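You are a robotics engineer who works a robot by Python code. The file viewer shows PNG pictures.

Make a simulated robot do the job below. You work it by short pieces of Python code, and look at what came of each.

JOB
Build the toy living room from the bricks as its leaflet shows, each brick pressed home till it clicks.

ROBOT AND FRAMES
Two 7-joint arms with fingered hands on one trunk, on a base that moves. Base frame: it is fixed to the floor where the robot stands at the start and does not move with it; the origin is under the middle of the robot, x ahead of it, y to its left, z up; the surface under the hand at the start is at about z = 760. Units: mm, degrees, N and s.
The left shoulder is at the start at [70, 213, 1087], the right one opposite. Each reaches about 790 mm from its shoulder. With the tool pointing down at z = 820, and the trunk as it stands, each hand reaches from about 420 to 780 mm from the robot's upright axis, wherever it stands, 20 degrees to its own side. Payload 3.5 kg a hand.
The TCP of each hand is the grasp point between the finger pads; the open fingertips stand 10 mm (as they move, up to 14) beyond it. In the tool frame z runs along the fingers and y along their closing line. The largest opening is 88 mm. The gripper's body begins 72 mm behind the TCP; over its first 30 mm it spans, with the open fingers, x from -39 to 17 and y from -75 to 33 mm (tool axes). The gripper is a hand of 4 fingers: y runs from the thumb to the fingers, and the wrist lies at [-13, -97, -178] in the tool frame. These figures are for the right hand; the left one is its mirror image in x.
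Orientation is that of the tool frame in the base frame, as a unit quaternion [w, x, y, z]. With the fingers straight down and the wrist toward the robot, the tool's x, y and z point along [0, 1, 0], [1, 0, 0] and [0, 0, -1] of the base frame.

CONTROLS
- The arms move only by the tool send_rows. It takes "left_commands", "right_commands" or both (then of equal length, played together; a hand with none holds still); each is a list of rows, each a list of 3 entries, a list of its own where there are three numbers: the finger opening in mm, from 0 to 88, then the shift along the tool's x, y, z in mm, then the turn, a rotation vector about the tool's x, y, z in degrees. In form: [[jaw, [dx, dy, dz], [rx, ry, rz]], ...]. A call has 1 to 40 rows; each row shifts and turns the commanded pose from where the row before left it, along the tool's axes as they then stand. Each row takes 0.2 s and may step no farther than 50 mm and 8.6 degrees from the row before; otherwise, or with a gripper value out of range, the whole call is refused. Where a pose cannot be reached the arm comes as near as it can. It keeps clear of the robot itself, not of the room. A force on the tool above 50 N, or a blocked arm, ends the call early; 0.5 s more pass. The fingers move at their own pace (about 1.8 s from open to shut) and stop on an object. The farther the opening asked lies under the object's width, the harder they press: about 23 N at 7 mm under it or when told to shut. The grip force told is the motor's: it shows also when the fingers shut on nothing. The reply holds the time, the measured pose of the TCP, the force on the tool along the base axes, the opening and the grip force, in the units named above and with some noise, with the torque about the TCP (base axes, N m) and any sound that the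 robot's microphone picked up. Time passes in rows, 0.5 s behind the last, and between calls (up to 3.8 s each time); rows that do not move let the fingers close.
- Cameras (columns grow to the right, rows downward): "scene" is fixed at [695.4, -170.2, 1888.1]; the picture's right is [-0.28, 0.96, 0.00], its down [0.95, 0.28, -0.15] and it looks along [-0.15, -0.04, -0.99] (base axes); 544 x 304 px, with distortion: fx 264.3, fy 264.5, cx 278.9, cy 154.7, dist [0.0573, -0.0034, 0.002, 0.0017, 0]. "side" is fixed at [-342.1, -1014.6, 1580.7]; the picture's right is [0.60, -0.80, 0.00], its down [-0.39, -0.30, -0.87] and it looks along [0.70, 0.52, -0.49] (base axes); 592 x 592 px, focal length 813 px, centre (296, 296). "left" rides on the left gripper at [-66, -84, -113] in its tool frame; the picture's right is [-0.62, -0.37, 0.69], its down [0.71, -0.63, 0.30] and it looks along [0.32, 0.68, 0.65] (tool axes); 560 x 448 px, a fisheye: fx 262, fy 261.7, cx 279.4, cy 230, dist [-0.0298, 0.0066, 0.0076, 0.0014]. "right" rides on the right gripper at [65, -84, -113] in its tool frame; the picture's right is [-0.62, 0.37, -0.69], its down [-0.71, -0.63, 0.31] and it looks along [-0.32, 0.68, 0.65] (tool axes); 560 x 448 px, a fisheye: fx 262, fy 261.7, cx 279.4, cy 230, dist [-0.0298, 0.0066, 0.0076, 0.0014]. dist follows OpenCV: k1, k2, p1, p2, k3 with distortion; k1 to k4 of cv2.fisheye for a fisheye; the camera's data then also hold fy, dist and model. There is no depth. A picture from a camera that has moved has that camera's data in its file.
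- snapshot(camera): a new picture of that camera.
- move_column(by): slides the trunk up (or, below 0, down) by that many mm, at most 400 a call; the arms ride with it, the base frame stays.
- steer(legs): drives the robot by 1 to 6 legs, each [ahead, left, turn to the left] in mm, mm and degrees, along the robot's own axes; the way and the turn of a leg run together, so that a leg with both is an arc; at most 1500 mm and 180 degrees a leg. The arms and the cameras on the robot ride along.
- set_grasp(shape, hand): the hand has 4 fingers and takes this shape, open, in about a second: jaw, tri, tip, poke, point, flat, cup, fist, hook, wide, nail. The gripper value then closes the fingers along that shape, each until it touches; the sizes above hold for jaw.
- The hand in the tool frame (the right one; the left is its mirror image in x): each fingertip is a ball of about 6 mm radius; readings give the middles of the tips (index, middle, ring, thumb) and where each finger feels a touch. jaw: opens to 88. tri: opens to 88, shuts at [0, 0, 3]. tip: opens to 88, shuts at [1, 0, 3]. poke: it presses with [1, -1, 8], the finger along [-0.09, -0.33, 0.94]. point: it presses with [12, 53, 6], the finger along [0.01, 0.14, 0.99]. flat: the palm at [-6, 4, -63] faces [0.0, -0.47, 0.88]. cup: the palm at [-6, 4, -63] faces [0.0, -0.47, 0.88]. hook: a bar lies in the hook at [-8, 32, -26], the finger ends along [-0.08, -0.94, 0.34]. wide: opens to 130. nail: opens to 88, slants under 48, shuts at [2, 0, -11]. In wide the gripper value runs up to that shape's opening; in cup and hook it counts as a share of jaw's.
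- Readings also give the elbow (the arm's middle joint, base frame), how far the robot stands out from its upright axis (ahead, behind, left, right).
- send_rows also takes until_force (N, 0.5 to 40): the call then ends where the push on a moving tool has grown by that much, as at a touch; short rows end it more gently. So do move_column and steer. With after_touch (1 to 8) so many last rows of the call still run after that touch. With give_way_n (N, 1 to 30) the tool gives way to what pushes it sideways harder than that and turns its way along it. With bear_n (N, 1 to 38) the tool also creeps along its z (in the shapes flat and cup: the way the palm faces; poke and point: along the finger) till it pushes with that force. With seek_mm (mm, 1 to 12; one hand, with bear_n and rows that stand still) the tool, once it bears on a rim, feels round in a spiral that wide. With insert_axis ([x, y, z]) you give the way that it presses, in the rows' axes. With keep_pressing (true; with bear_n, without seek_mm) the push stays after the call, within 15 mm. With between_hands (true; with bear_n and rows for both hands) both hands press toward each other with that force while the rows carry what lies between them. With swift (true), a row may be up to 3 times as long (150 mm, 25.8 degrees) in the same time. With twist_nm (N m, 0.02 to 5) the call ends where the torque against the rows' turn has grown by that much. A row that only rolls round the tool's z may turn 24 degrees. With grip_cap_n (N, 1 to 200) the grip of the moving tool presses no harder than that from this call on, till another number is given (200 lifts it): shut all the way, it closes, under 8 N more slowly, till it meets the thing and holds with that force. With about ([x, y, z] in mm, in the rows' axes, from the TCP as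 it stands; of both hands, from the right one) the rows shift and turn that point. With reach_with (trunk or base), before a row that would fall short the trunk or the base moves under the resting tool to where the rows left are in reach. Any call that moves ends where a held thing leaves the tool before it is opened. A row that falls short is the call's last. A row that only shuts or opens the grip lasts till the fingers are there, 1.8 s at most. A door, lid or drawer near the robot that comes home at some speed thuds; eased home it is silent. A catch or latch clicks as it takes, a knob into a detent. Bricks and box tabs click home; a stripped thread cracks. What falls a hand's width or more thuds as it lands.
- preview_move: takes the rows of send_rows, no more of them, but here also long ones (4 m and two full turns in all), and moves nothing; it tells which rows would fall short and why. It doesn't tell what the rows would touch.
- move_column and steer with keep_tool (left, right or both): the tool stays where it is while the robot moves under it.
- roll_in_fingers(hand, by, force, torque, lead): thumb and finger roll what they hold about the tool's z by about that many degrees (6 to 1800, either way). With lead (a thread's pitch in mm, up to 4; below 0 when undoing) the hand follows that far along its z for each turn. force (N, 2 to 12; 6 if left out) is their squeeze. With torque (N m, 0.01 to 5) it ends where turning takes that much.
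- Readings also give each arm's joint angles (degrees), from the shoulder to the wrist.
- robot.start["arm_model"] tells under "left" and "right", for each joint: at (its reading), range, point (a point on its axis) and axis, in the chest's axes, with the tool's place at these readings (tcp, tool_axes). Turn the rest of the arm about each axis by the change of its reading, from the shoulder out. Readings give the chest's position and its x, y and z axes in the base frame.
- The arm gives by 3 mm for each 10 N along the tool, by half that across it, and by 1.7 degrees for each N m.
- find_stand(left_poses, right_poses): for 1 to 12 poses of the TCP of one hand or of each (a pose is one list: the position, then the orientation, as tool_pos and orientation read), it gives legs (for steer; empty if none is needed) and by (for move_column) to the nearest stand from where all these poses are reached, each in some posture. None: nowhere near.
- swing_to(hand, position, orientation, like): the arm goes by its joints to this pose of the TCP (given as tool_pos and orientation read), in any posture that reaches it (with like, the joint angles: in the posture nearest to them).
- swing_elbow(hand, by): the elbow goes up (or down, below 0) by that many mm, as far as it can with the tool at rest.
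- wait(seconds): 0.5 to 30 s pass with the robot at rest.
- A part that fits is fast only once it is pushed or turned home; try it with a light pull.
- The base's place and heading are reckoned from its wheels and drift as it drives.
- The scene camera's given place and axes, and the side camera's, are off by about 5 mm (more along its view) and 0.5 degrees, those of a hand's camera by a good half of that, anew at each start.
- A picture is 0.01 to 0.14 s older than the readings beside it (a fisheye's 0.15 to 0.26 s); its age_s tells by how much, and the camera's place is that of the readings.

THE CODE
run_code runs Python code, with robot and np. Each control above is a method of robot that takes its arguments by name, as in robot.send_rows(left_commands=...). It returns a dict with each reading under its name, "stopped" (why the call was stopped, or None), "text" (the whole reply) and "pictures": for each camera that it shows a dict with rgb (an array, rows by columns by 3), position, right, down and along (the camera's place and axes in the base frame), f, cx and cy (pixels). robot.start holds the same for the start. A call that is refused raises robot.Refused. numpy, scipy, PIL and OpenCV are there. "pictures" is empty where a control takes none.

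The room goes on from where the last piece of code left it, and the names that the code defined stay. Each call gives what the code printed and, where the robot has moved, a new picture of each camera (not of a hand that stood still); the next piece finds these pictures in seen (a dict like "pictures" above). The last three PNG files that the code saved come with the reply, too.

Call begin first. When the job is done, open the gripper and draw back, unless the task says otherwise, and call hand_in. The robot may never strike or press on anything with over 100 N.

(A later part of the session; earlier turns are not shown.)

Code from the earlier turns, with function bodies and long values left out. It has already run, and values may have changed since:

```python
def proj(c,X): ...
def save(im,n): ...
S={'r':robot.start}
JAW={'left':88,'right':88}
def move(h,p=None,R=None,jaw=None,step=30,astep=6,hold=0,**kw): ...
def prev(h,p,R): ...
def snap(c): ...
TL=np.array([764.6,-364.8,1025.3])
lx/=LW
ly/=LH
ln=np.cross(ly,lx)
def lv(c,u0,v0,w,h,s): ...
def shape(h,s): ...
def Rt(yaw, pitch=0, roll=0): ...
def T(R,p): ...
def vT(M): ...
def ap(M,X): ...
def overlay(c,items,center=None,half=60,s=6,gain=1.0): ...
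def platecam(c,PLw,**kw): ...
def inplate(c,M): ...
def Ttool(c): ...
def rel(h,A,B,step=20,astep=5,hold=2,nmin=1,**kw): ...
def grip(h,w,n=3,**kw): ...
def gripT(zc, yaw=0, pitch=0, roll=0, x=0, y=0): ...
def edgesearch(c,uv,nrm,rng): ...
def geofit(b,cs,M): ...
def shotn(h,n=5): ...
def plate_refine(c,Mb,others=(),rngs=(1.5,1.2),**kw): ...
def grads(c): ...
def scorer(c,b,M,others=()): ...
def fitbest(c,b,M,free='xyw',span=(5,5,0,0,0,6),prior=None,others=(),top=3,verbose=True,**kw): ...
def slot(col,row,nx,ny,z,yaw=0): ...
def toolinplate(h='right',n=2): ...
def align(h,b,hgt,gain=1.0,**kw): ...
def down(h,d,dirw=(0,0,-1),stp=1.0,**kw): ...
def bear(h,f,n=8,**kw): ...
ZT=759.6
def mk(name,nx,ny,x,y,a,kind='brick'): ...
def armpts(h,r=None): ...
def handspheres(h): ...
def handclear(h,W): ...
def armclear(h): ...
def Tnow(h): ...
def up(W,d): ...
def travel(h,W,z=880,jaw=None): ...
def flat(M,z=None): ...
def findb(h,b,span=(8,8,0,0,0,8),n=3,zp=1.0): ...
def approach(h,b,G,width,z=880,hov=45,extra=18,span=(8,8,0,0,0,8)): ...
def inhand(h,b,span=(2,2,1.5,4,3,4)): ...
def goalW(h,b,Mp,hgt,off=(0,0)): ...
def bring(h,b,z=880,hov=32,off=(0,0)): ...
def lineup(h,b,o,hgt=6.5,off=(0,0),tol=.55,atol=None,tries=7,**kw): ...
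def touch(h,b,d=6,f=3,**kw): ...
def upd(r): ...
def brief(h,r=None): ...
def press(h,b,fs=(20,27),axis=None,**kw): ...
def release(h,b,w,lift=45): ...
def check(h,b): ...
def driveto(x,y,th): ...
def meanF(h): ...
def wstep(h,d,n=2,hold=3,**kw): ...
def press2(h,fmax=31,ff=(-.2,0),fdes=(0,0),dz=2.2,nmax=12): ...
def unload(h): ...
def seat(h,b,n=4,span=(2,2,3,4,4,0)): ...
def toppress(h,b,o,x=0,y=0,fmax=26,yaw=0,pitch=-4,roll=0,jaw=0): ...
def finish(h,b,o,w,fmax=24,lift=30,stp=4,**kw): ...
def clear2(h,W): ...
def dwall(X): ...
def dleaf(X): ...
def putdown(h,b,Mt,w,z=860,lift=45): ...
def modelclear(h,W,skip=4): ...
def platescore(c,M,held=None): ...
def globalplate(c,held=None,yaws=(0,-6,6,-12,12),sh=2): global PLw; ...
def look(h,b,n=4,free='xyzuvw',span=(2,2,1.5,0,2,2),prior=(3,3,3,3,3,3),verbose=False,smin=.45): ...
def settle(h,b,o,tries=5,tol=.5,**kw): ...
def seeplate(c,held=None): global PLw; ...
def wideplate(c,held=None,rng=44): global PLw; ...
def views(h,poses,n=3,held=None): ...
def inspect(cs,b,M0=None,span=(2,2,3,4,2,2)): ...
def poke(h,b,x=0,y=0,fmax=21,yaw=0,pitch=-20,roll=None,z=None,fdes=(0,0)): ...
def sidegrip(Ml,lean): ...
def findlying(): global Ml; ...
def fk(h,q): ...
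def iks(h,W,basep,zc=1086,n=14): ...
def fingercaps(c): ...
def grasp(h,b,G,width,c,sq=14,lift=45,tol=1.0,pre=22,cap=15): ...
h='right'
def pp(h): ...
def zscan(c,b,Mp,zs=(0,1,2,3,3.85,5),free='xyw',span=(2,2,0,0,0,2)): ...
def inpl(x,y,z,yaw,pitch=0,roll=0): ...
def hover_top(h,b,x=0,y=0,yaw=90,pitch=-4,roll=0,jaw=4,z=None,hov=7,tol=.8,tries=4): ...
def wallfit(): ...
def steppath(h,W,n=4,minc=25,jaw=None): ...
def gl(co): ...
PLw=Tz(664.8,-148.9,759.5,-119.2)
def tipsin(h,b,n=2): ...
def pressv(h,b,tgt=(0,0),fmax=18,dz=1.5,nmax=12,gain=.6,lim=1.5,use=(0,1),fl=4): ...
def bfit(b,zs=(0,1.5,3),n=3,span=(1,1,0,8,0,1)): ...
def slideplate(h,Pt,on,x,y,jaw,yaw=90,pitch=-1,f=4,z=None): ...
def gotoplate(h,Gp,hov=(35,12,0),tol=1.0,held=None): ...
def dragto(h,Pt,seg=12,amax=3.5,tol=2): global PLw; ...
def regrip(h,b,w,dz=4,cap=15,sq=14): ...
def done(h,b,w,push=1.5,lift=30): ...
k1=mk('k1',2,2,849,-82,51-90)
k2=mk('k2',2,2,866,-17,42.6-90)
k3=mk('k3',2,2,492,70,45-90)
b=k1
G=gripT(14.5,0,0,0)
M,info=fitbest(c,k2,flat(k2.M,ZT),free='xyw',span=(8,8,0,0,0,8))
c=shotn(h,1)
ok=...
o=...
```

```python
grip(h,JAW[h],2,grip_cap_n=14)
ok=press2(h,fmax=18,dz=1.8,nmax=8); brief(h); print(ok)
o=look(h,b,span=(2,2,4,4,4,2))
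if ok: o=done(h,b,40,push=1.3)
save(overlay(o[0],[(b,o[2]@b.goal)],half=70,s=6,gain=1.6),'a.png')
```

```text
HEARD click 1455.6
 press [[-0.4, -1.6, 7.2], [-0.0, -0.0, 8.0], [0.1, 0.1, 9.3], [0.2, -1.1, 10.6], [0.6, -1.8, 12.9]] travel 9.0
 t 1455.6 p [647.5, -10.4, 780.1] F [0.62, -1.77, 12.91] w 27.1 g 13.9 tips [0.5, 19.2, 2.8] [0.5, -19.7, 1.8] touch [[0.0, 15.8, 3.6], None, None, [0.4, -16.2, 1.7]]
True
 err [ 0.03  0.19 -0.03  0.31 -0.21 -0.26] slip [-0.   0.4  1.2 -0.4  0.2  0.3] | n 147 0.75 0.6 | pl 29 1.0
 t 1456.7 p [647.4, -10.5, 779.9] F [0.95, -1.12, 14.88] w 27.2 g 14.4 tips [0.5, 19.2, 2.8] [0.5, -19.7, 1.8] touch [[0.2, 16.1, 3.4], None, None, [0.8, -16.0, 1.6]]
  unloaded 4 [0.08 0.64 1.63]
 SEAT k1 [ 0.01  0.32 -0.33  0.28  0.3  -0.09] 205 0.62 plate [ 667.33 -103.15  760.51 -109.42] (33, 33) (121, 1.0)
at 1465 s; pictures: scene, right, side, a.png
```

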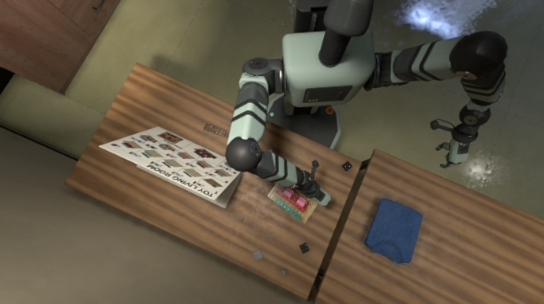

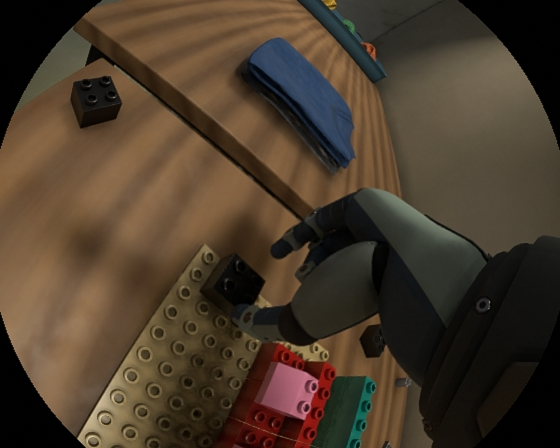

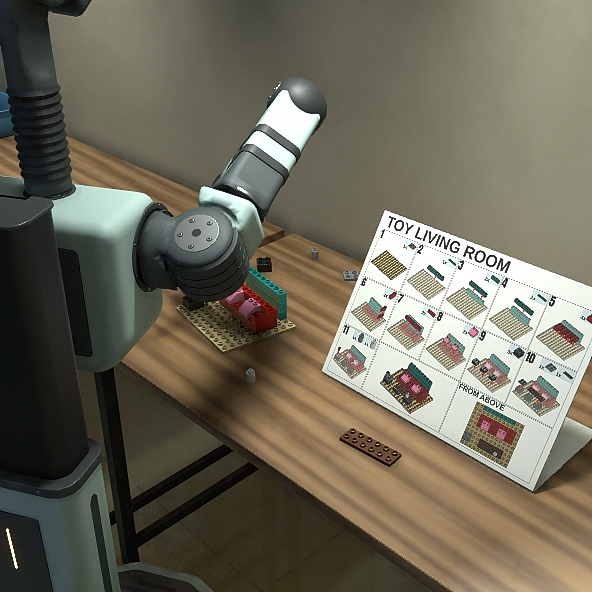

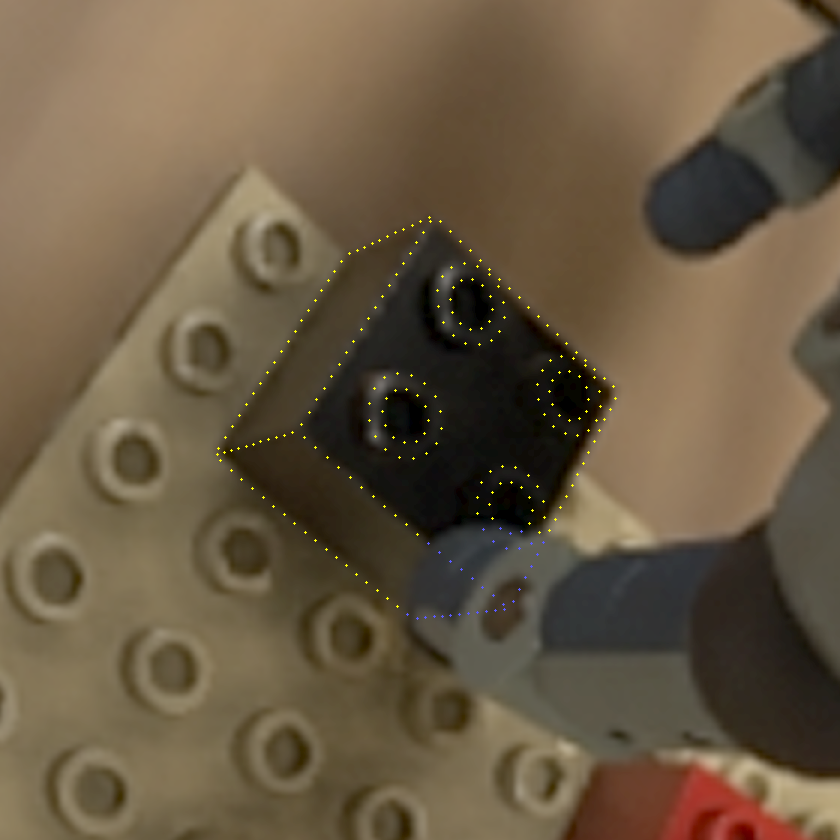

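```python
def place(h,b,w,z=885,hov=28,atol=1.5,cap=14,fmax=18,wopen=8,off=(0,0)):
    o=bring(h,b,z=z,hov=hov,off=off); print(armclear(h),S['r'][h+'_joint angles'])
    o,ok=lineup(h,b,o,hgt=6,tol=.5,atol=atol,tries=6); print('== lineup',ok,vT(PLw)[[0,1,5]])
    if not ok: return False,o
    o=touch(h,b,d=6,f=2.5); o,ok=settle(h,b,o,tries=4,tol=.45); print('== settle',ok)
    if not ok: return False,o
    press2(h,fmax=4.5,dz=1.1,nmax=4); o=look(h,b,span=(1,1,2,0,2,2))
    if not(abs(o[3][:2]).max()<.8 and o[3][2]<3.6): print('== not in lead-in'); return False,o
    grip(h,JAW[h],2,grip_cap_n=cap); ok=press2(h,fmax=fmax,dz=1.8,nmax=8); brief(h); print('== click',ok)
    o=look(h,b,span=(2,2,4,4,4,2))
    if ok: o=done(h,b,w+wopen,push=1.3)
    return ok,o
b=k2; G=gripT(14.5,0,0,0); print(clear2(h,b.M@G))
c=approach(h,b,G,31.6,z=885,hov=45,extra=14)
o=grasp(h,b,G,31.6,c,sq=14,lift=50,cap=7)
b.goal=slot(4,7,2,2,0,90)
ok,o=place(h,b,31.6)
save(overlay(o[0],[(b,o[2]@b.goal)],half=70,s=6,gain=1.6),'a.png')
```

```text
(115, array([189., 181.]))
 clear [161. 151. 153. 114.]
 find k2 [868.16 -16.45 760.49 -47.57] moved [ 1.46  0.94 -0.41] n 204 0.84 score 0.61
 find k2 [865.7  -14.97 760.02 -47.43] moved [-2.76 -0.82  0.15] n 203 0.8 score 0.62
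 find k2 [867.28 -16.84 759.51 -47.66] moved [ 2.45 -0.1  -0.23] n 184 0.79 score 0.58
 tool off [ 1.06 -0.81  0.11] F [ 0.15  0.01 -0.39] clear [136. 132. 154. 115.]
 find k2 [866.57 -15.62 759.8  -47.82] moved [-1.38  0.3  -0.16] n 192 0.76 score 0.59
 tool off [-0.81  0.32  0.9 ] F [ 0.44 -0.08 -0.17] clear [136. 132. 150. 114.]
 t 1476.3 p [867.8, -15.6, 776.4] F [-0.19, 0.19, 0.25] w 25.2 g 6.9 tips [-1.0, 19.0, 2.5] [0.6, -19.6, 2.9] touch [[0.7, 15.7, 2.4], None, None, [0.7, -15.9, 3.0]]
k2 n 152 inl 0.84 rms 0.3 score 0.593 sd [0.18 0.34 0.44 0.5  0.32 0.3 ]
 slip [ 1.16  1.21 -1.49  0.25 -1.04 -0.14] w 25.1
 tips in brick [ -0.8   20.08  13.87  -0.51 -19.82  14.83] tool y in brick [-0.01  1.   -0.  ]
 err [-0.36  1.28 27.04  0.17 -0.06 -0.13] slip [ 0.2  0.5 -0.6  0.2  0.2 -0. ] | n 151 0.76 0.56 | pl 37 0.99
[184. 147. 164. 176.] [122.7, 22.4, 31.1, 125.6, 6.7, 18.3, -57.2]
 err [ 0.79 -0.2   7.49 -0.22 -0.1   0.11] slip [-0.1 -0.4  0.4 -0.3 -0.1  0.3] | n 157 0.78 0.6 | pl 37 0.96
 err [ 0.78 -0.44  6.4  -0.2  -0.27  0.57] slip [ 0.2 -0.   0.1  0.  -0.2  0.4] | n 159 0.8 0.62 | pl 36 0.98
 err [-0.27 -0.71  5.61 -0.1  -0.19  0.64] slip [ 0.1  0.1 -0.1  0.   0.   0.1] | n 163 0.82 0.63 | pl 36 0.98
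 err [-0.49  0.4   6.74  0.1   0.13  0.04] slip [-0.1 -0.2  0.3 -0.1 -0.1 -0.1] | n 166 0.81 0.62 | pl 36 0.97
== lineup True [ 667.42 -102.98 -109.38]
  [stopped: stopped in row 6 (right hand): the force on the tool changed by as much as was asked; the comma ]
 F [0.0, -0.8, 2.0]
 err [ 0.04  0.29  3.02  0.31 -0.89 -0.07] slip [ 0.5 -0.1  0.3  0.2 -1.  -0.1] | n 156 0.76 0.6 | pl 35 0.97
== settle True
 press [[0.3, 0.8, 1.8], [2.1, 0.4, 3.0], [0.5, -1.3, 5.6]] travel 3.1
 err [ 0.12  0.42  2.68  0.56 -1.4  -0.  ] slip [ 0.1  0.   0.6  0.1 -0.4  0.1] | n 150 0.75 0.61 | pl 35 0.97
  HEARD click 1498.2
 press [[0.4, -0.4, 7.4], [-0.4, 0.4, 10.0], [1.2, -1.0, 10.4], [1.8, -0.9, 11.9], [1.9, -1.3, 14.7]] travel 9.0
 t 1498.2 p [628.4, -71.7, 781.1] F [1.88, -1.29, 14.72] w 26.4 g 14.5 tips [1.3, 18.1, 3.2] [0.4, -20.0, 2.6] touch [[1.2, 16.6, 2.7], None, None, [1.2, -15.5, 2.9]]
== click True
 err [ 0.15  0.34 -0.43  0.21 -0.5  -0.11] slip [-1.1 -0.2  1.8 -0.2  0.9  0.2] | n 156 0.77 0.64 | pl 33 0.97
 t 1499.3 p [628.4, -71.7, 780.9] F [0.76, -0.69, 16.86] w 26.1 g 14.0 tips [-0.2, 19.3, 3.6] [0.4, -20.0, 2.6] touch [[-0.4, 15.9, 2.9], None, None, [1.4, -15.0, 3.6]]
  unloaded 3 [-0.1  -0.09  1.96]
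 SEAT k2 [-0.03  0.25 -0.3   0.53 -0.07 -0.05] 209 0.67 plate [ 669.17 -104.56  758.08 -109.72] (42, 42) (186, 0.97)
at 1507 s; pictures: scene, right, side, a.png
```

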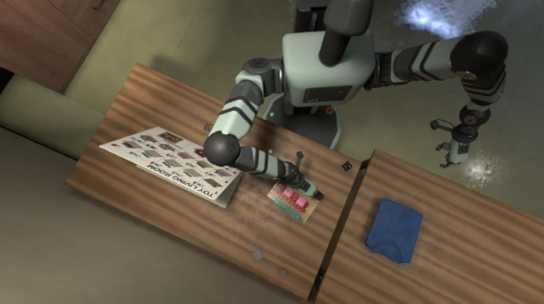

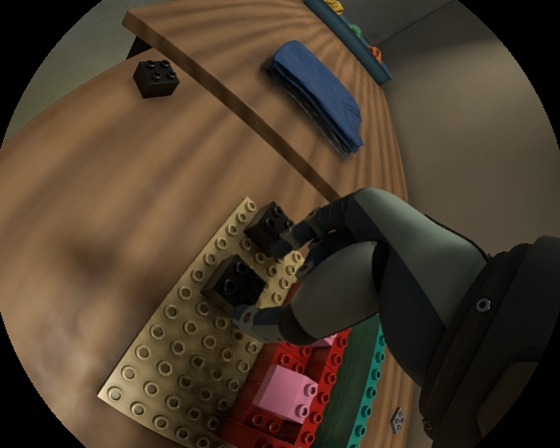

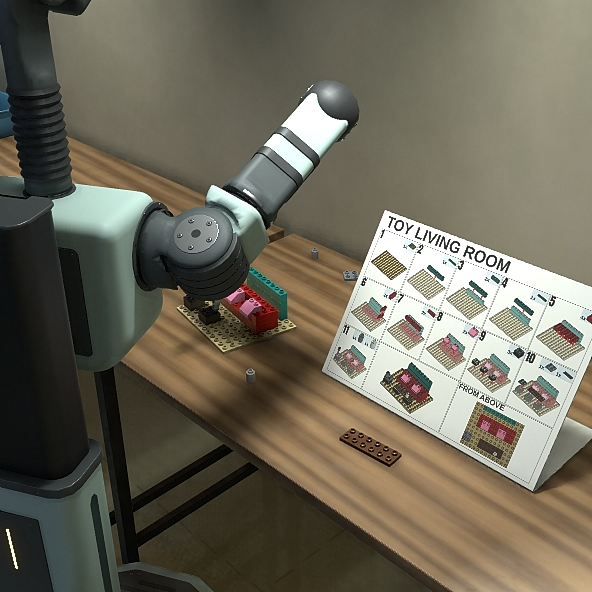

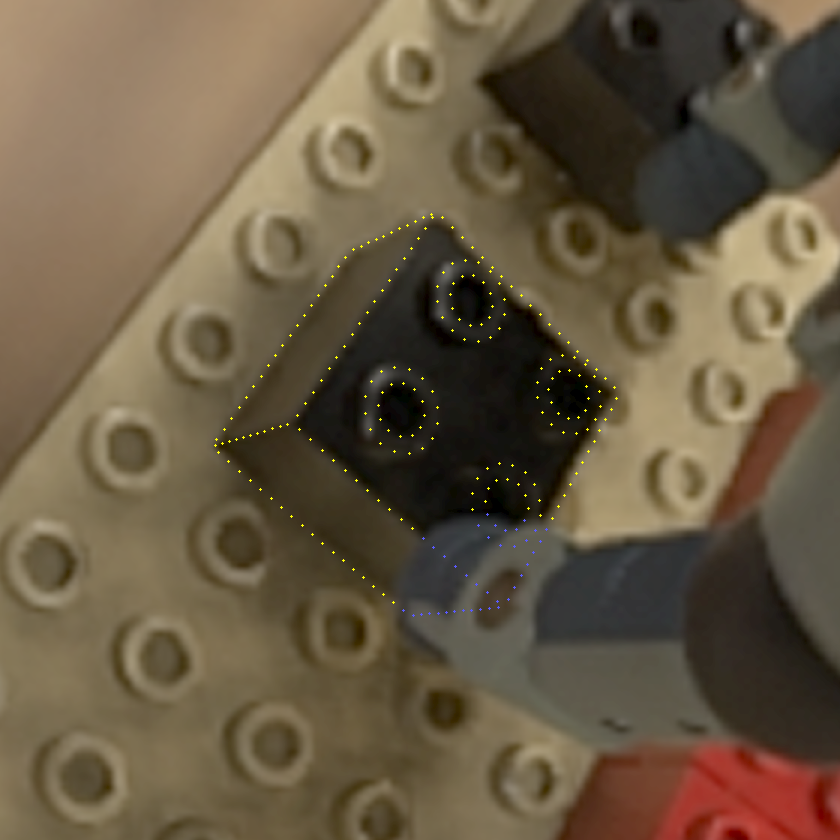

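```python
c=o[0]; M,info=fitbest(c,k3,flat(k3.M,ZT),free='xyw',span=(12,12,0,0,0,30)); k3.M=M; print(vT(M))
save(overlay(c,[(k3,M)],half=40,s=8,gain=1.6),'a.png')
move(h,Tnow(h)[:3,3]*[1,1,0]+[0,0,890],step=25)
k3.goal=slot(8,7,2,2,0,90); G=gripT(14.5,0,0,0)
for bs in ((100,-100,20),(90,-60,10)):
    print(bs,[(k[0],k[1],k[2]) for k in iks(h,k3.M@G,bs,n=6)[:1]],[(k[0],k[1],k[2]) for k in iks(h,PLw@k3.goal@G,bs,n=6)[:1]])
```

```text
k3 n 235 inl 0.72 rms 0.37 score 0.685 sd [0.1  0.09 0.42]
[497.66  66.75 759.6    0.     0.   -35.9 ]
  off [-1.4 -0.7  3.6] [ 0.02  0.11 -0.11]
(100, -100, 20) [(29, 207, [93.0, 19.0, 70.0, 115.0, 50.0, 36.0, -37.0])] [(31, 129, [127.0, 33.0, 5.0, 113.0, -13.0, -0.0, -76.0])]
(90, -60, 10) [(32, 266, [103.0, 10.0, 58.0, 112.0, 35.0, 28.0, -41.0])] [(41, 131, [105.0, 48.0, 51.0, 103.0, 23.0, -7.0, -94.0])]
at 1508 s; pictures: scene, right, side, a.png
```

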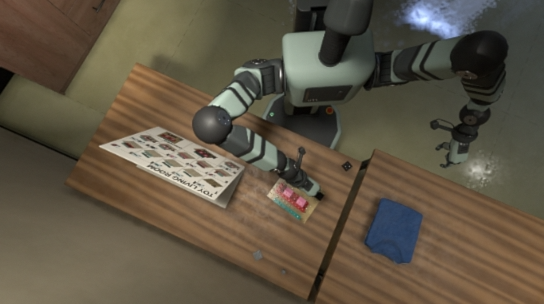

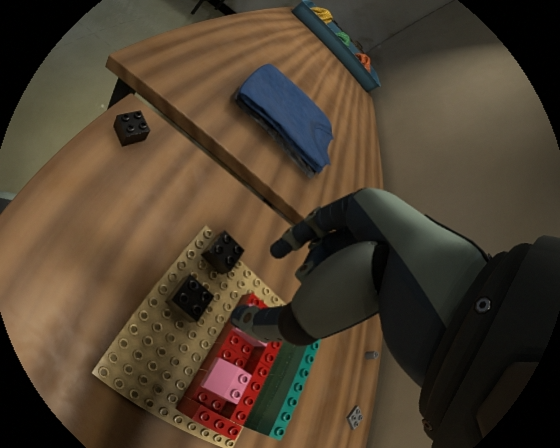

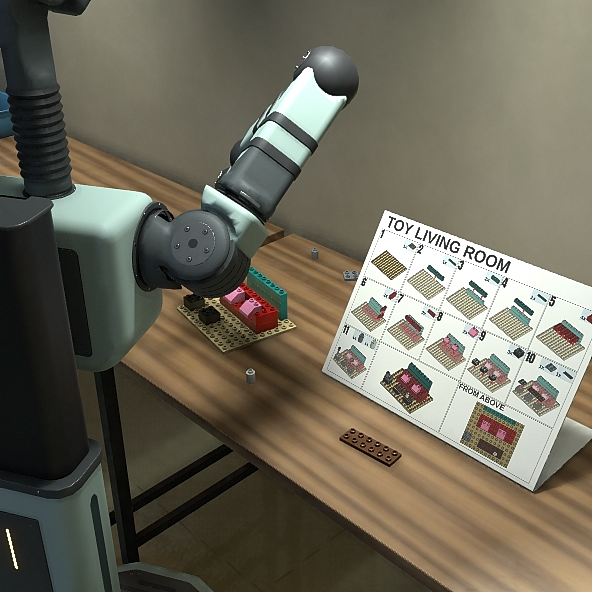

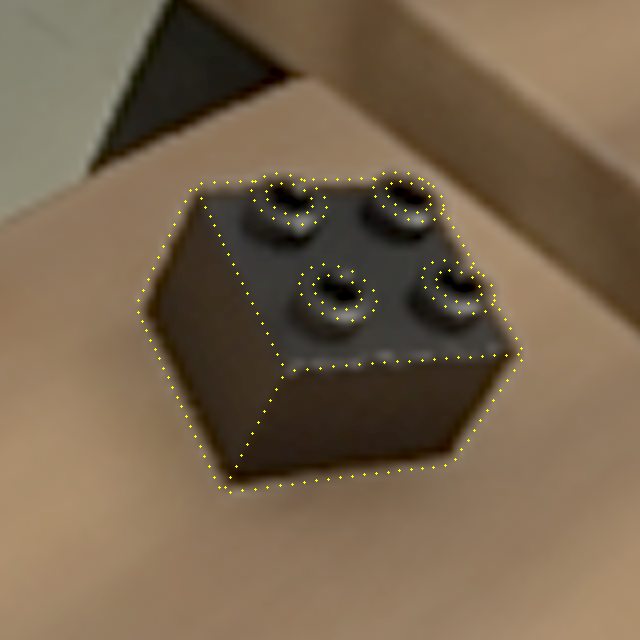

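```python
driveto(90,-75,12)
b=k3; G=gripT(14.5,0,-3,0); W=up(b.M@G,45); prev(h,W[:3,3],W[:3,:3])
c=approach(h,b,G,31.6,z=885,hov=45,extra=14,span=(12,12,0,0,0,10)); print(S['r']['right_joint angles'])
save(overlay(c,[(b,b.M)],half=80,s=5,gain=1.6),'a.png')
```

```text
base [85.6, -74.3, 11.9] R [506.5, -41.1, 892.8] L [344.2, 388.9, 959.9] clear [372. 310. 301. 305.] [717. 787. 758. 691.]
every row is in reach
right fingertips at the last pose, as now bent (base frame): [[513.0, 87.0, 818.0], [501.0, 58.0, 861.0], [510.0, 47.0, 868.0], [482.0, 44.0, 817.0]]
 clear [362. 363. 371. 370.]
 find k3 [495.45  68.1  759.81 -35.88] moved [-2.59 -0.21  0.02] n 225 0.79 score 0.67
[123.7, -1.3, 40.0, 117.6, 16.0, 25.8, -25.4]
at 1513 s; pictures: scene, right, left, side, a.png
```

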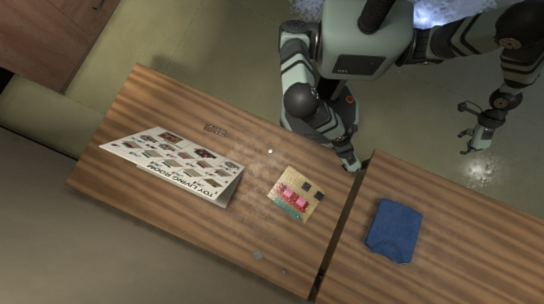

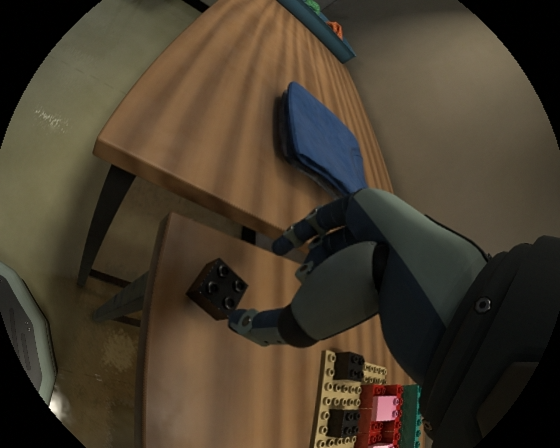

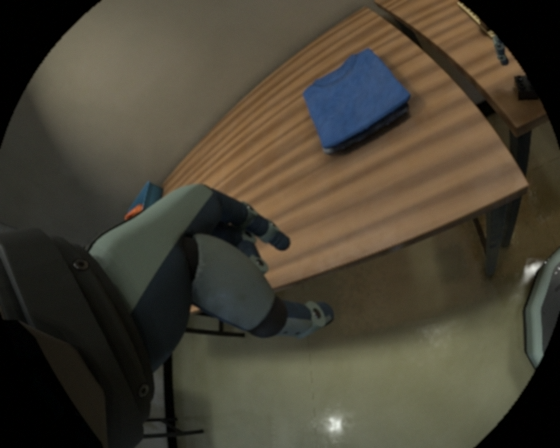

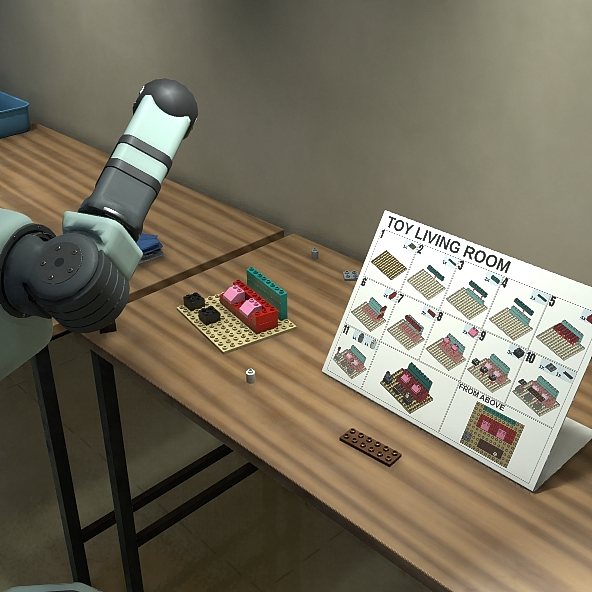

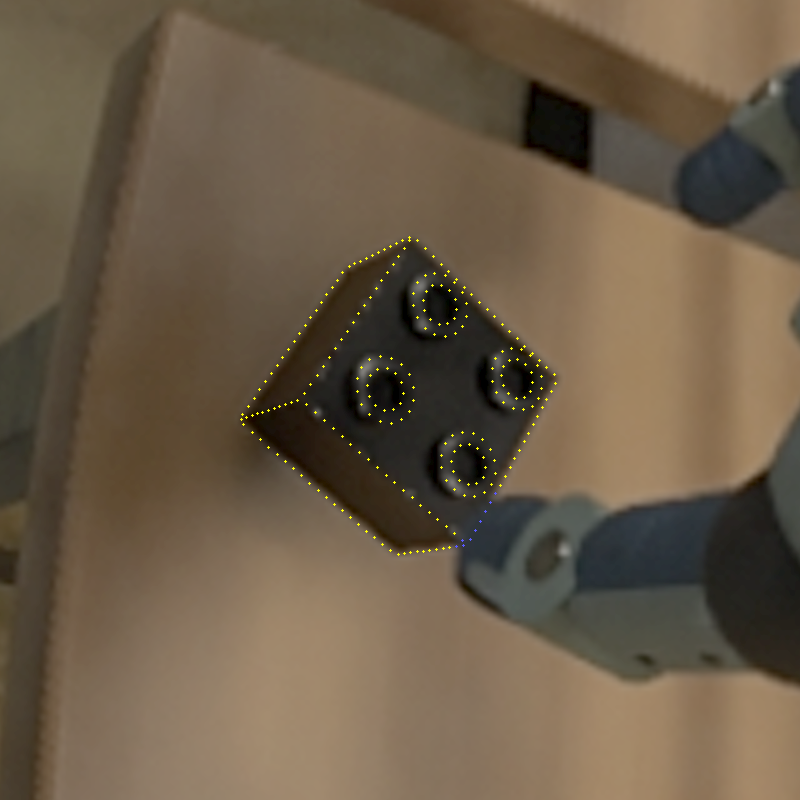

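```python
G=gripT(14.5,0,0,0)
o=grasp(h,b,G,31.6,c,sq=14,lift=50,cap=7)
ok,o=place(h,b,31.6)
save(overlay(o[0],[(b,o[2]@b.goal)],half=70,s=6,gain=1.6),'a.png')
```

```text
find k3 [494.83  69.76 759.92 -35.75] moved [-1.47  0.98  0.13] n 222 0.72 score 0.65
 find k3 [493.87  68.87 759.06 -35.82] moved [-0.26 -1.28 -0.07] n 169 0.71 score 0.56
 tool off [-0.12  1.   -0.14] F [-0.25 -0.32 -0.24] clear [347. 352. 366. 364.]
 t 1518.5 p [494.9, 70.0, 776.5] F [0.1, 0.29, 0.07] w 25.8 g 7.5 tips [-0.2, 18.9, 2.8] [0.3, -21.1, 3.1] touch [[0.3, 14.9, 2.8], None, None, [-0.2, -15.8, 2.6]]
k3 n 149 inl 0.71 rms 0.36 score 0.566 sd [0.21 0.33 0.47 0.46 0.35 0.34]
 slip [ 0.78  1.38 -0.52  0.92 -0.21  0.03] w 25.8
 tips in brick [ -0.35  19.36  14.71  -0.92 -20.64  14.95] tool y in brick [ 0.    1.   -0.01]
 err [ 2.74  0.96 27.19 -0.04 -1.06  0.62] slip [ 0.4 -0.4  0.5 -0.6 -1.1  0.7] | n 149 0.82 0.56 | pl 30 0.97
[300. 157. 145. 143.] [123.8, 33.2, 19.2, 106.4, -1.7, -8.7, -77.9]
 err [-0.55  0.72  5.38 -0.8  -0.01  0.23] slip [ 0.2  0.2 -0.3 -0.3 -0.1  0. ] | n 158 0.78 0.57 | pl 27 0.98
 err [ 0.3  -0.11  5.5   0.27 -0.1   0.3 ] slip [ 0.1  0.1 -0.2  0.3  0.   0. ] | n 162 0.77 0.58 | pl 28 0.98
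== lineup True [ 668.3  -104.93 -109.97]
  [stopped: stopped in row 5 (right hand): the force on the tool changed by as much as was asked; the comma ]
 F [0.8, 0.3, -0.3]
 err [ 0.37  0.64  2.43  0.75 -1.46 -0.12] slip [ 0.3  0.5 -0.1  0.5 -1.3 -0.4] | n 146 0.76 0.56 | pl 28 1.0
== settle True
 press [[0.5, 0.2, 1.6], [0.8, 0.0, 3.6], [0.9, -0.6, 4.2], [-0.0, -1.2, 5.5]] travel 3.5
 err [ 0.31  0.62  2.36  0.57 -1.23 -0.03] slip [-0.1 -0.2  1.1 -0.2  0.3  0. ] | n 149 0.77 0.58 | pl 28 0.99
  HEARD click 1539.2
 press [[-0.1, -0.2, 7.4], [-0.7, -1.0, 9.8], [0.7, -0.2, 9.4], [2.1, -0.9, 11.1]] travel 7.2
 t 1539.2 p [605.3, -132.9, 781.2] F [2.1, -0.91, 11.09] w 24.5 g 14.0 tips [-0.4, 18.3, 3.5] [-1.2, -20.1, 1.5] touch [[-0.4, 16.1, 2.5], None, None, [-0.8, -15.5, 2.5]]
== click True
 err [ 0.42  0.82 -0.97  0.59 -0.72  0.17] slip [ 0.   0.4  0.6 -0.3  0.6  0.3] | n 150 0.75 0.58 | pl 26 0.99
 t 1540.3 p [605.5, -132.9, 780.9] F [0.64, -1.53, 12.66] w 24.6 g 14.4 tips [-0.4, 18.3, 3.5] [0.5, -20.9, 2.2] touch [[0.0, 14.8, 2.7], None, None, [-0.2, -15.2, 2.6]]
  unloaded 3 [-0.8  -0.11  2.4 ]
 SEAT k3 [-0.06 -0.29  0.21  0.03 -0.51 -0.07] 199 0.62 plate [ 665.43 -106.09  759.76 -109.76] (35, 35) (131, 0.98)
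at 1548 s; pictures: scene, right, side, a.png
```

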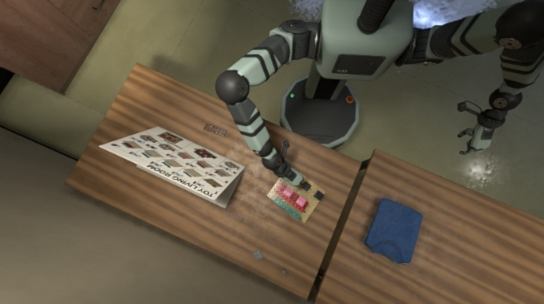

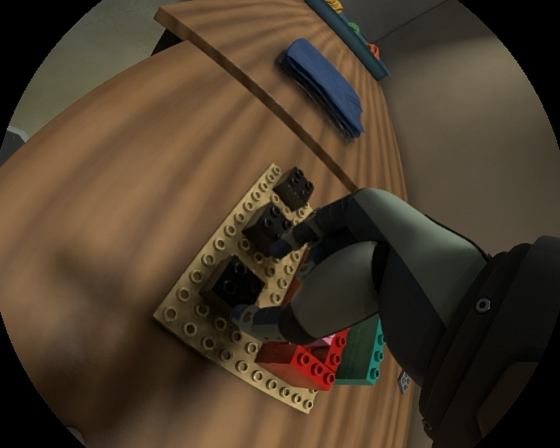

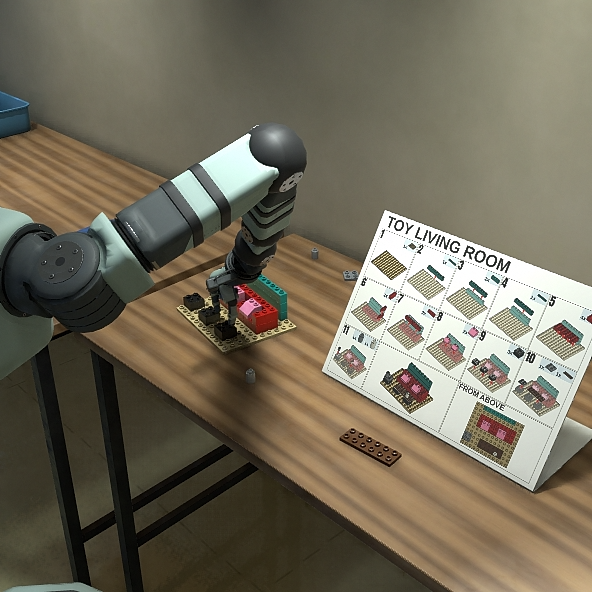

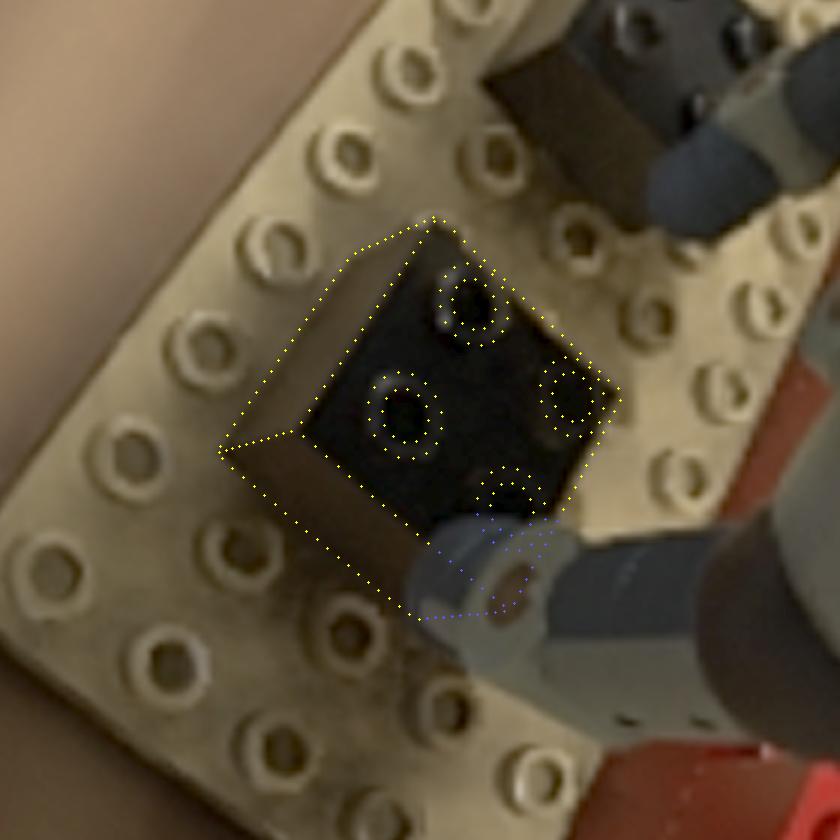

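```python
move(h,[540,-200,930],Rt(45),step=25); print(armclear(h))
shape(h,'nail'); ims=[]
for w in (48,42,32,16,0):
    grip(h,w,6,grip_cap_n=5); r=S['r']; print(w,r['right_grip_width'],r['right_fingertips'],r['right_grasp_force'])
    c=shotn(h,2); ims.append(overlay(c,[],center=ap(Ttool(c),[0,0,-10]),half=75,s=3,gain=1.5))
save(np.hstack(ims),'a.png')
grip(h,42,4)
```

```text
[435. 294. 223. 192.]
48 48.1 [[0.1, 29.8, -9.4], [-6.8, -4.0, -39.7], [-20.7, -6.7, -46.0], [-0.4, -29.9, -10.3]] 0.1
42 42.1 [[-0.1, 26.7, -9.6], [-7.8, -2.8, -39.0], [-20.6, -6.1, -47.2], [-0.2, -28.3, -11.5]] 0.2
32 32.1 [[1.2, 21.1, -11.3], [-7.8, -2.8, -39.0], [-21.1, -5.9, -46.2], [0.9, -22.6, -11.3]] 0.0
16 16.5 [[2.2, 13.6, -9.8], [-7.2, -2.7, -39.0], [-21.1, -5.9, -46.2], [1.8, -15.7, -10.8]] 0.0
0 0.0 [[3.9, 2.5, -10.8], [-7.1, -1.3, -48.0], [-20.6, -4.9, -52.8], [2.7, -5.7, -10.9]] 4.8
at 1562 s; pictures: scene, right, side
```

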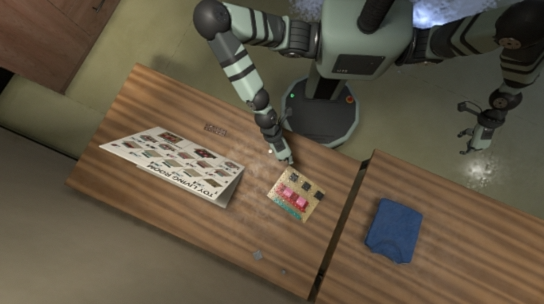

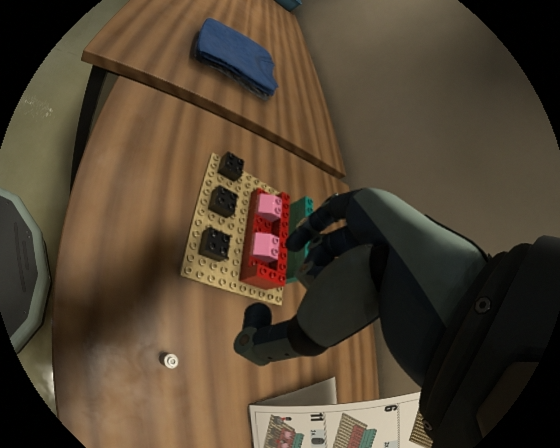

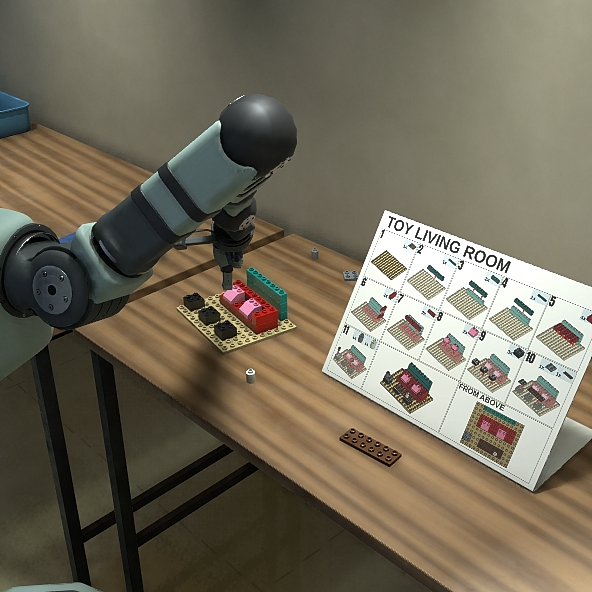

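```python
save(np.vstack([np.hstack([ims[0],ims[2]]),np.hstack([ims[3],ims[4]])]),'n.png')
c=snap('side'); print(proj(c,Tnow(h)[:3,3]))
```

```text
[[224.5  282.59]]
at 1562 s; pictures: n.png
```

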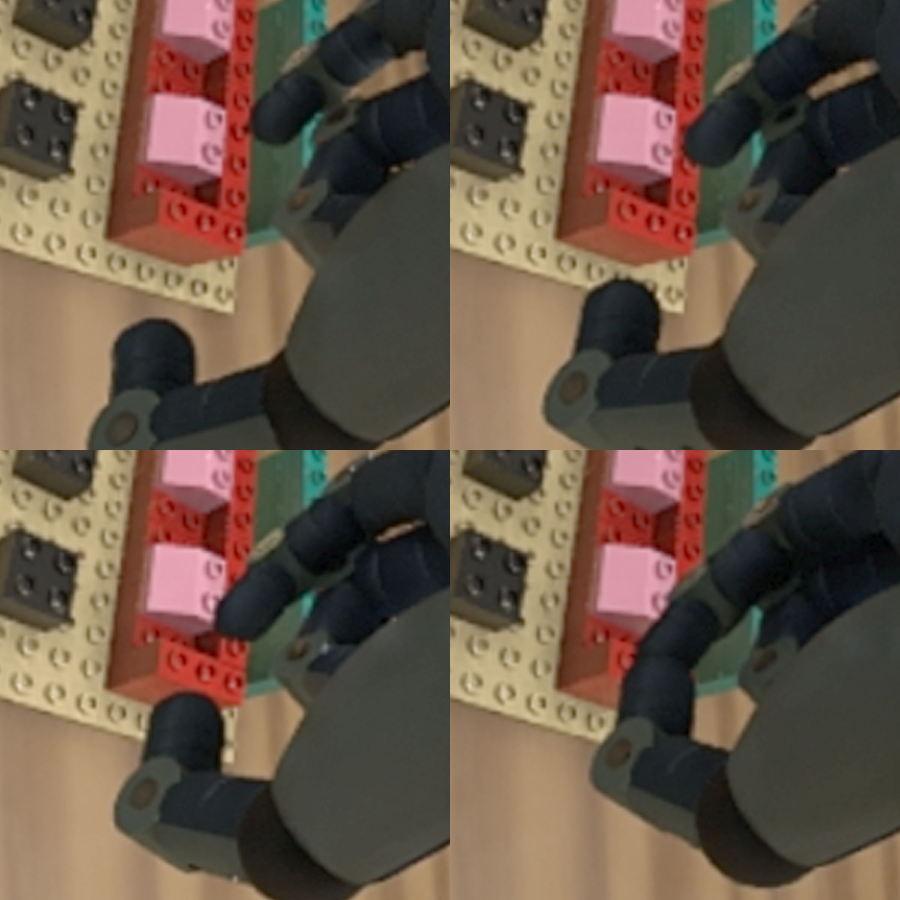

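```python
_fingercaps_old=fingercaps
def fingercaps(c):
    t=c['tips']
    if t[0][2]>-5 or t[3][2]>-5: return _fingercaps_old(c)
    i,th=t[0],t[3]; sg=1 if c['hand']=='right' else -1
    d=i+[0,12,-10]; p_=np.array([i[0]*.7+2*sg,.5*i[1]+27,-45]); e=th+[0,-16,-9]
    caps=[(i,d,7),(d,p_,8.5),(p_,[3*sg,30,-75],10),(th,e,7.5),(e,[2*sg,.3*th[1]-30,-50],9),([2*sg,.3*th[1]-26,-54],[4*sg,-22,-80],17),([4*sg,-22,-75],[4*sg,20,-80],17),(t[1],t[1]+[0,25,6],9)]
    return [(np.array(a,float),np.array(b_,float),r) for a,b_,r in caps]
move(h,[500,-130,930],Rt(35),step=25)
driveto(85,-75,-22)
brown=mk('brown',6,2,499,-518,-90,'plate')
W=T(Rt(0),[480,-518,860]); print(clear2(h,W)); steppath(h,W,3)
c=shotn(h,4); M,info=fitbest(c,brown,brown.M,free='xyw',span=(14,14,0,0,0,14)); brown.M=M; print(vT(M))
save(overlay(c,[(brown,M)],half=90,s=5,gain=1.5),'a.png')
```

```text
base [85.2, -75.0, -21.1] R [402.0, -345.2, 932.2] L [552.4, 174.3, 961.8] clear [572. 440. 342. 232.] [612. 588. 521. 450.]
(108, array([315., 369.]))
 step 0.33 [572. 400. 301. 191.] [151.6, 35.6, 17.3, 134.4, 19.5, 12.4, -36.9]
 step 0.67 [562. 361. 258. 148.] [145.0, 39.3, 13.6, 122.3, 15.0, 7.9, -46.6]
 step 1.0 [538. 328. 221. 110.] [138.0, 41.5, 11.7, 109.8, 10.1, 2.0, -53.0]
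brown n 506 inl 0.85 rms 0.27 score 0.677 sd [0.06 0.04 0.08]
[ 501.13 -519.9   759.6    -0.     -0.    -93.96]
at 1570 s; pictures: scene, right, left, side, a.png
```

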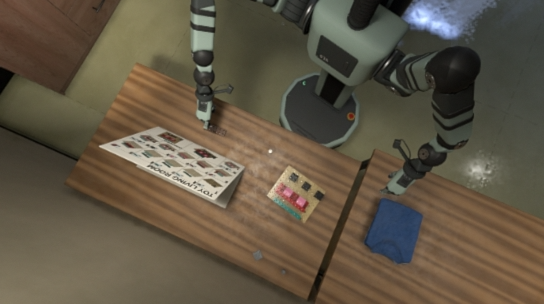

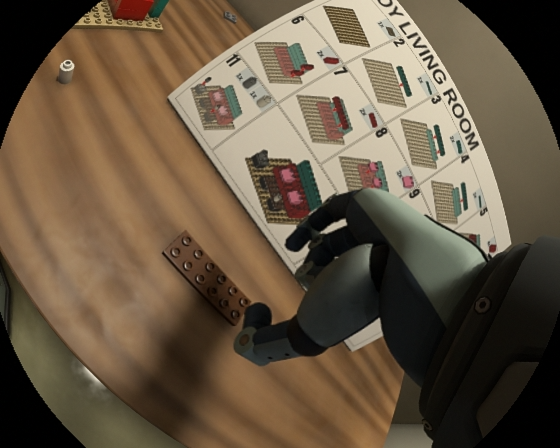

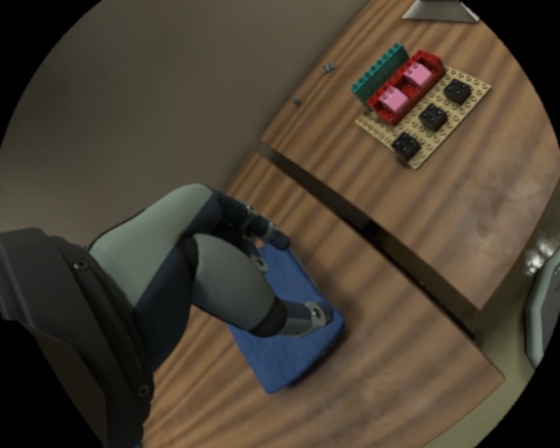

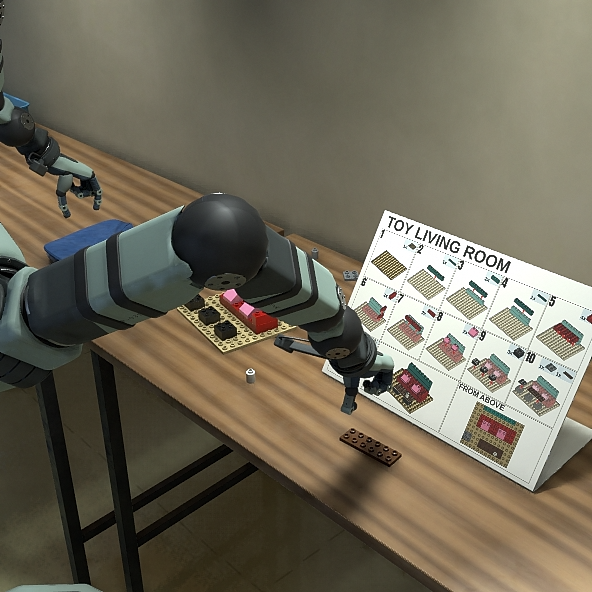

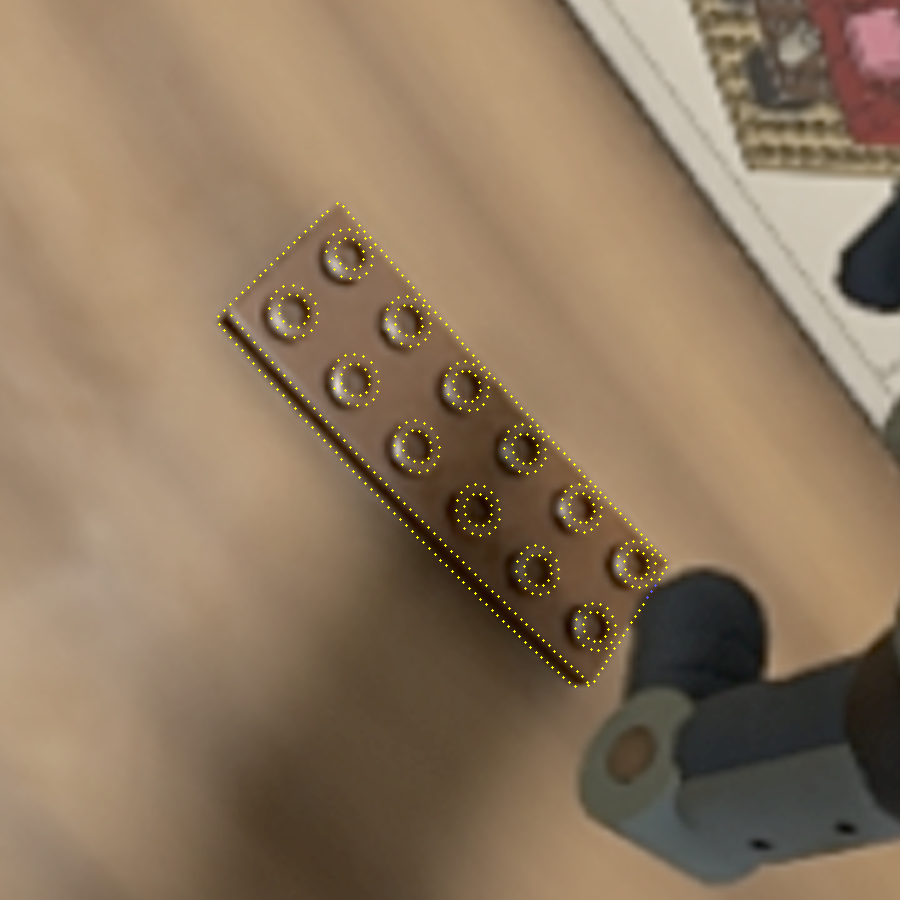

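```python
print(TL,lx,ly,ln)
save(lv(c,0,150,300,170,4),'a.png')
```

```text
[ 764.6 -364.8 1025.3] [-0.14 -0.99  0.  ] [-0.5   0.07 -0.86] [-0.85  0.12  0.51]
at 1570 s; pictures: a.png
```

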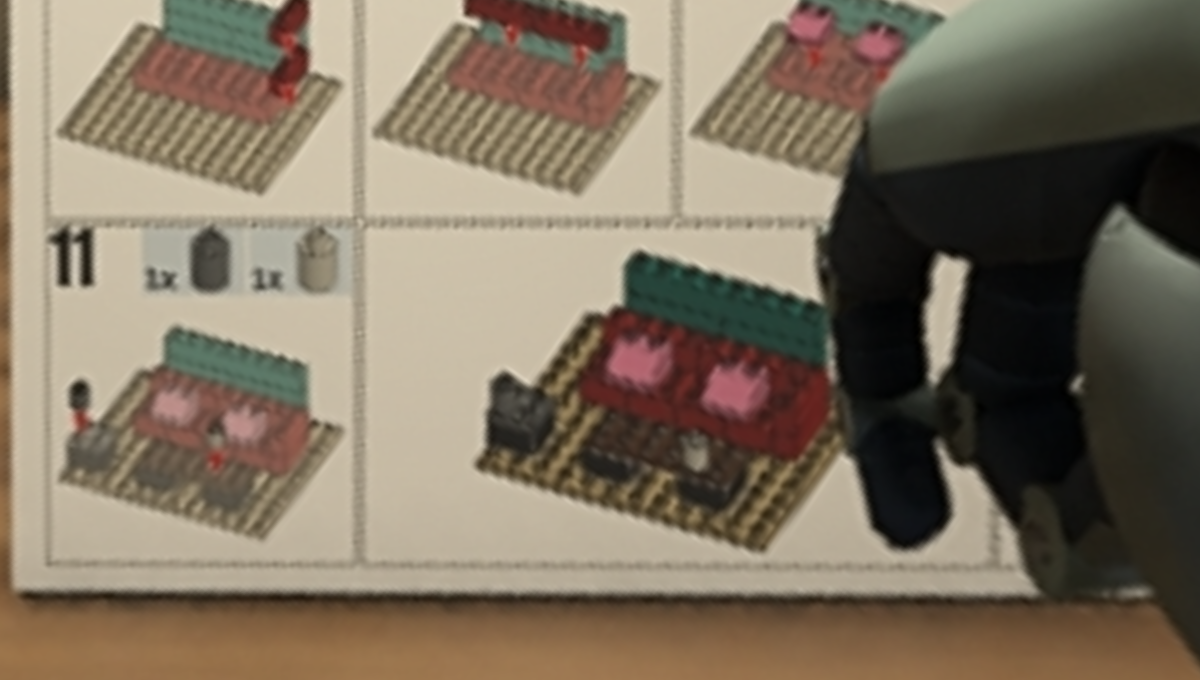

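```python
W=T(Rt(-8,-8),[520,-735,845]); print(clear2(h,W)); steppath(h,W,3)
c=shotn(h,8); save(lv(c,260,195,150,115,8),'a.png')
```

```text
(42, array([265., 322.]))
 step 0.33 [527. 313. 202.  86.] [133.2, 45.0, 9.9, 96.3, 4.8, -5.1, -57.4]
 step 0.67 [503. 296. 183.  65.] [125.0, 46.4, 11.0, 80.1, -0.6, -13.0, -58.3]
 step 1.0 [464. 277. 165.  43.] [111.5, 46.3, 16.3, 57.2, -7.3, -23.8, -55.3]
at 1574 s; pictures: scene, right, side, a.png
```

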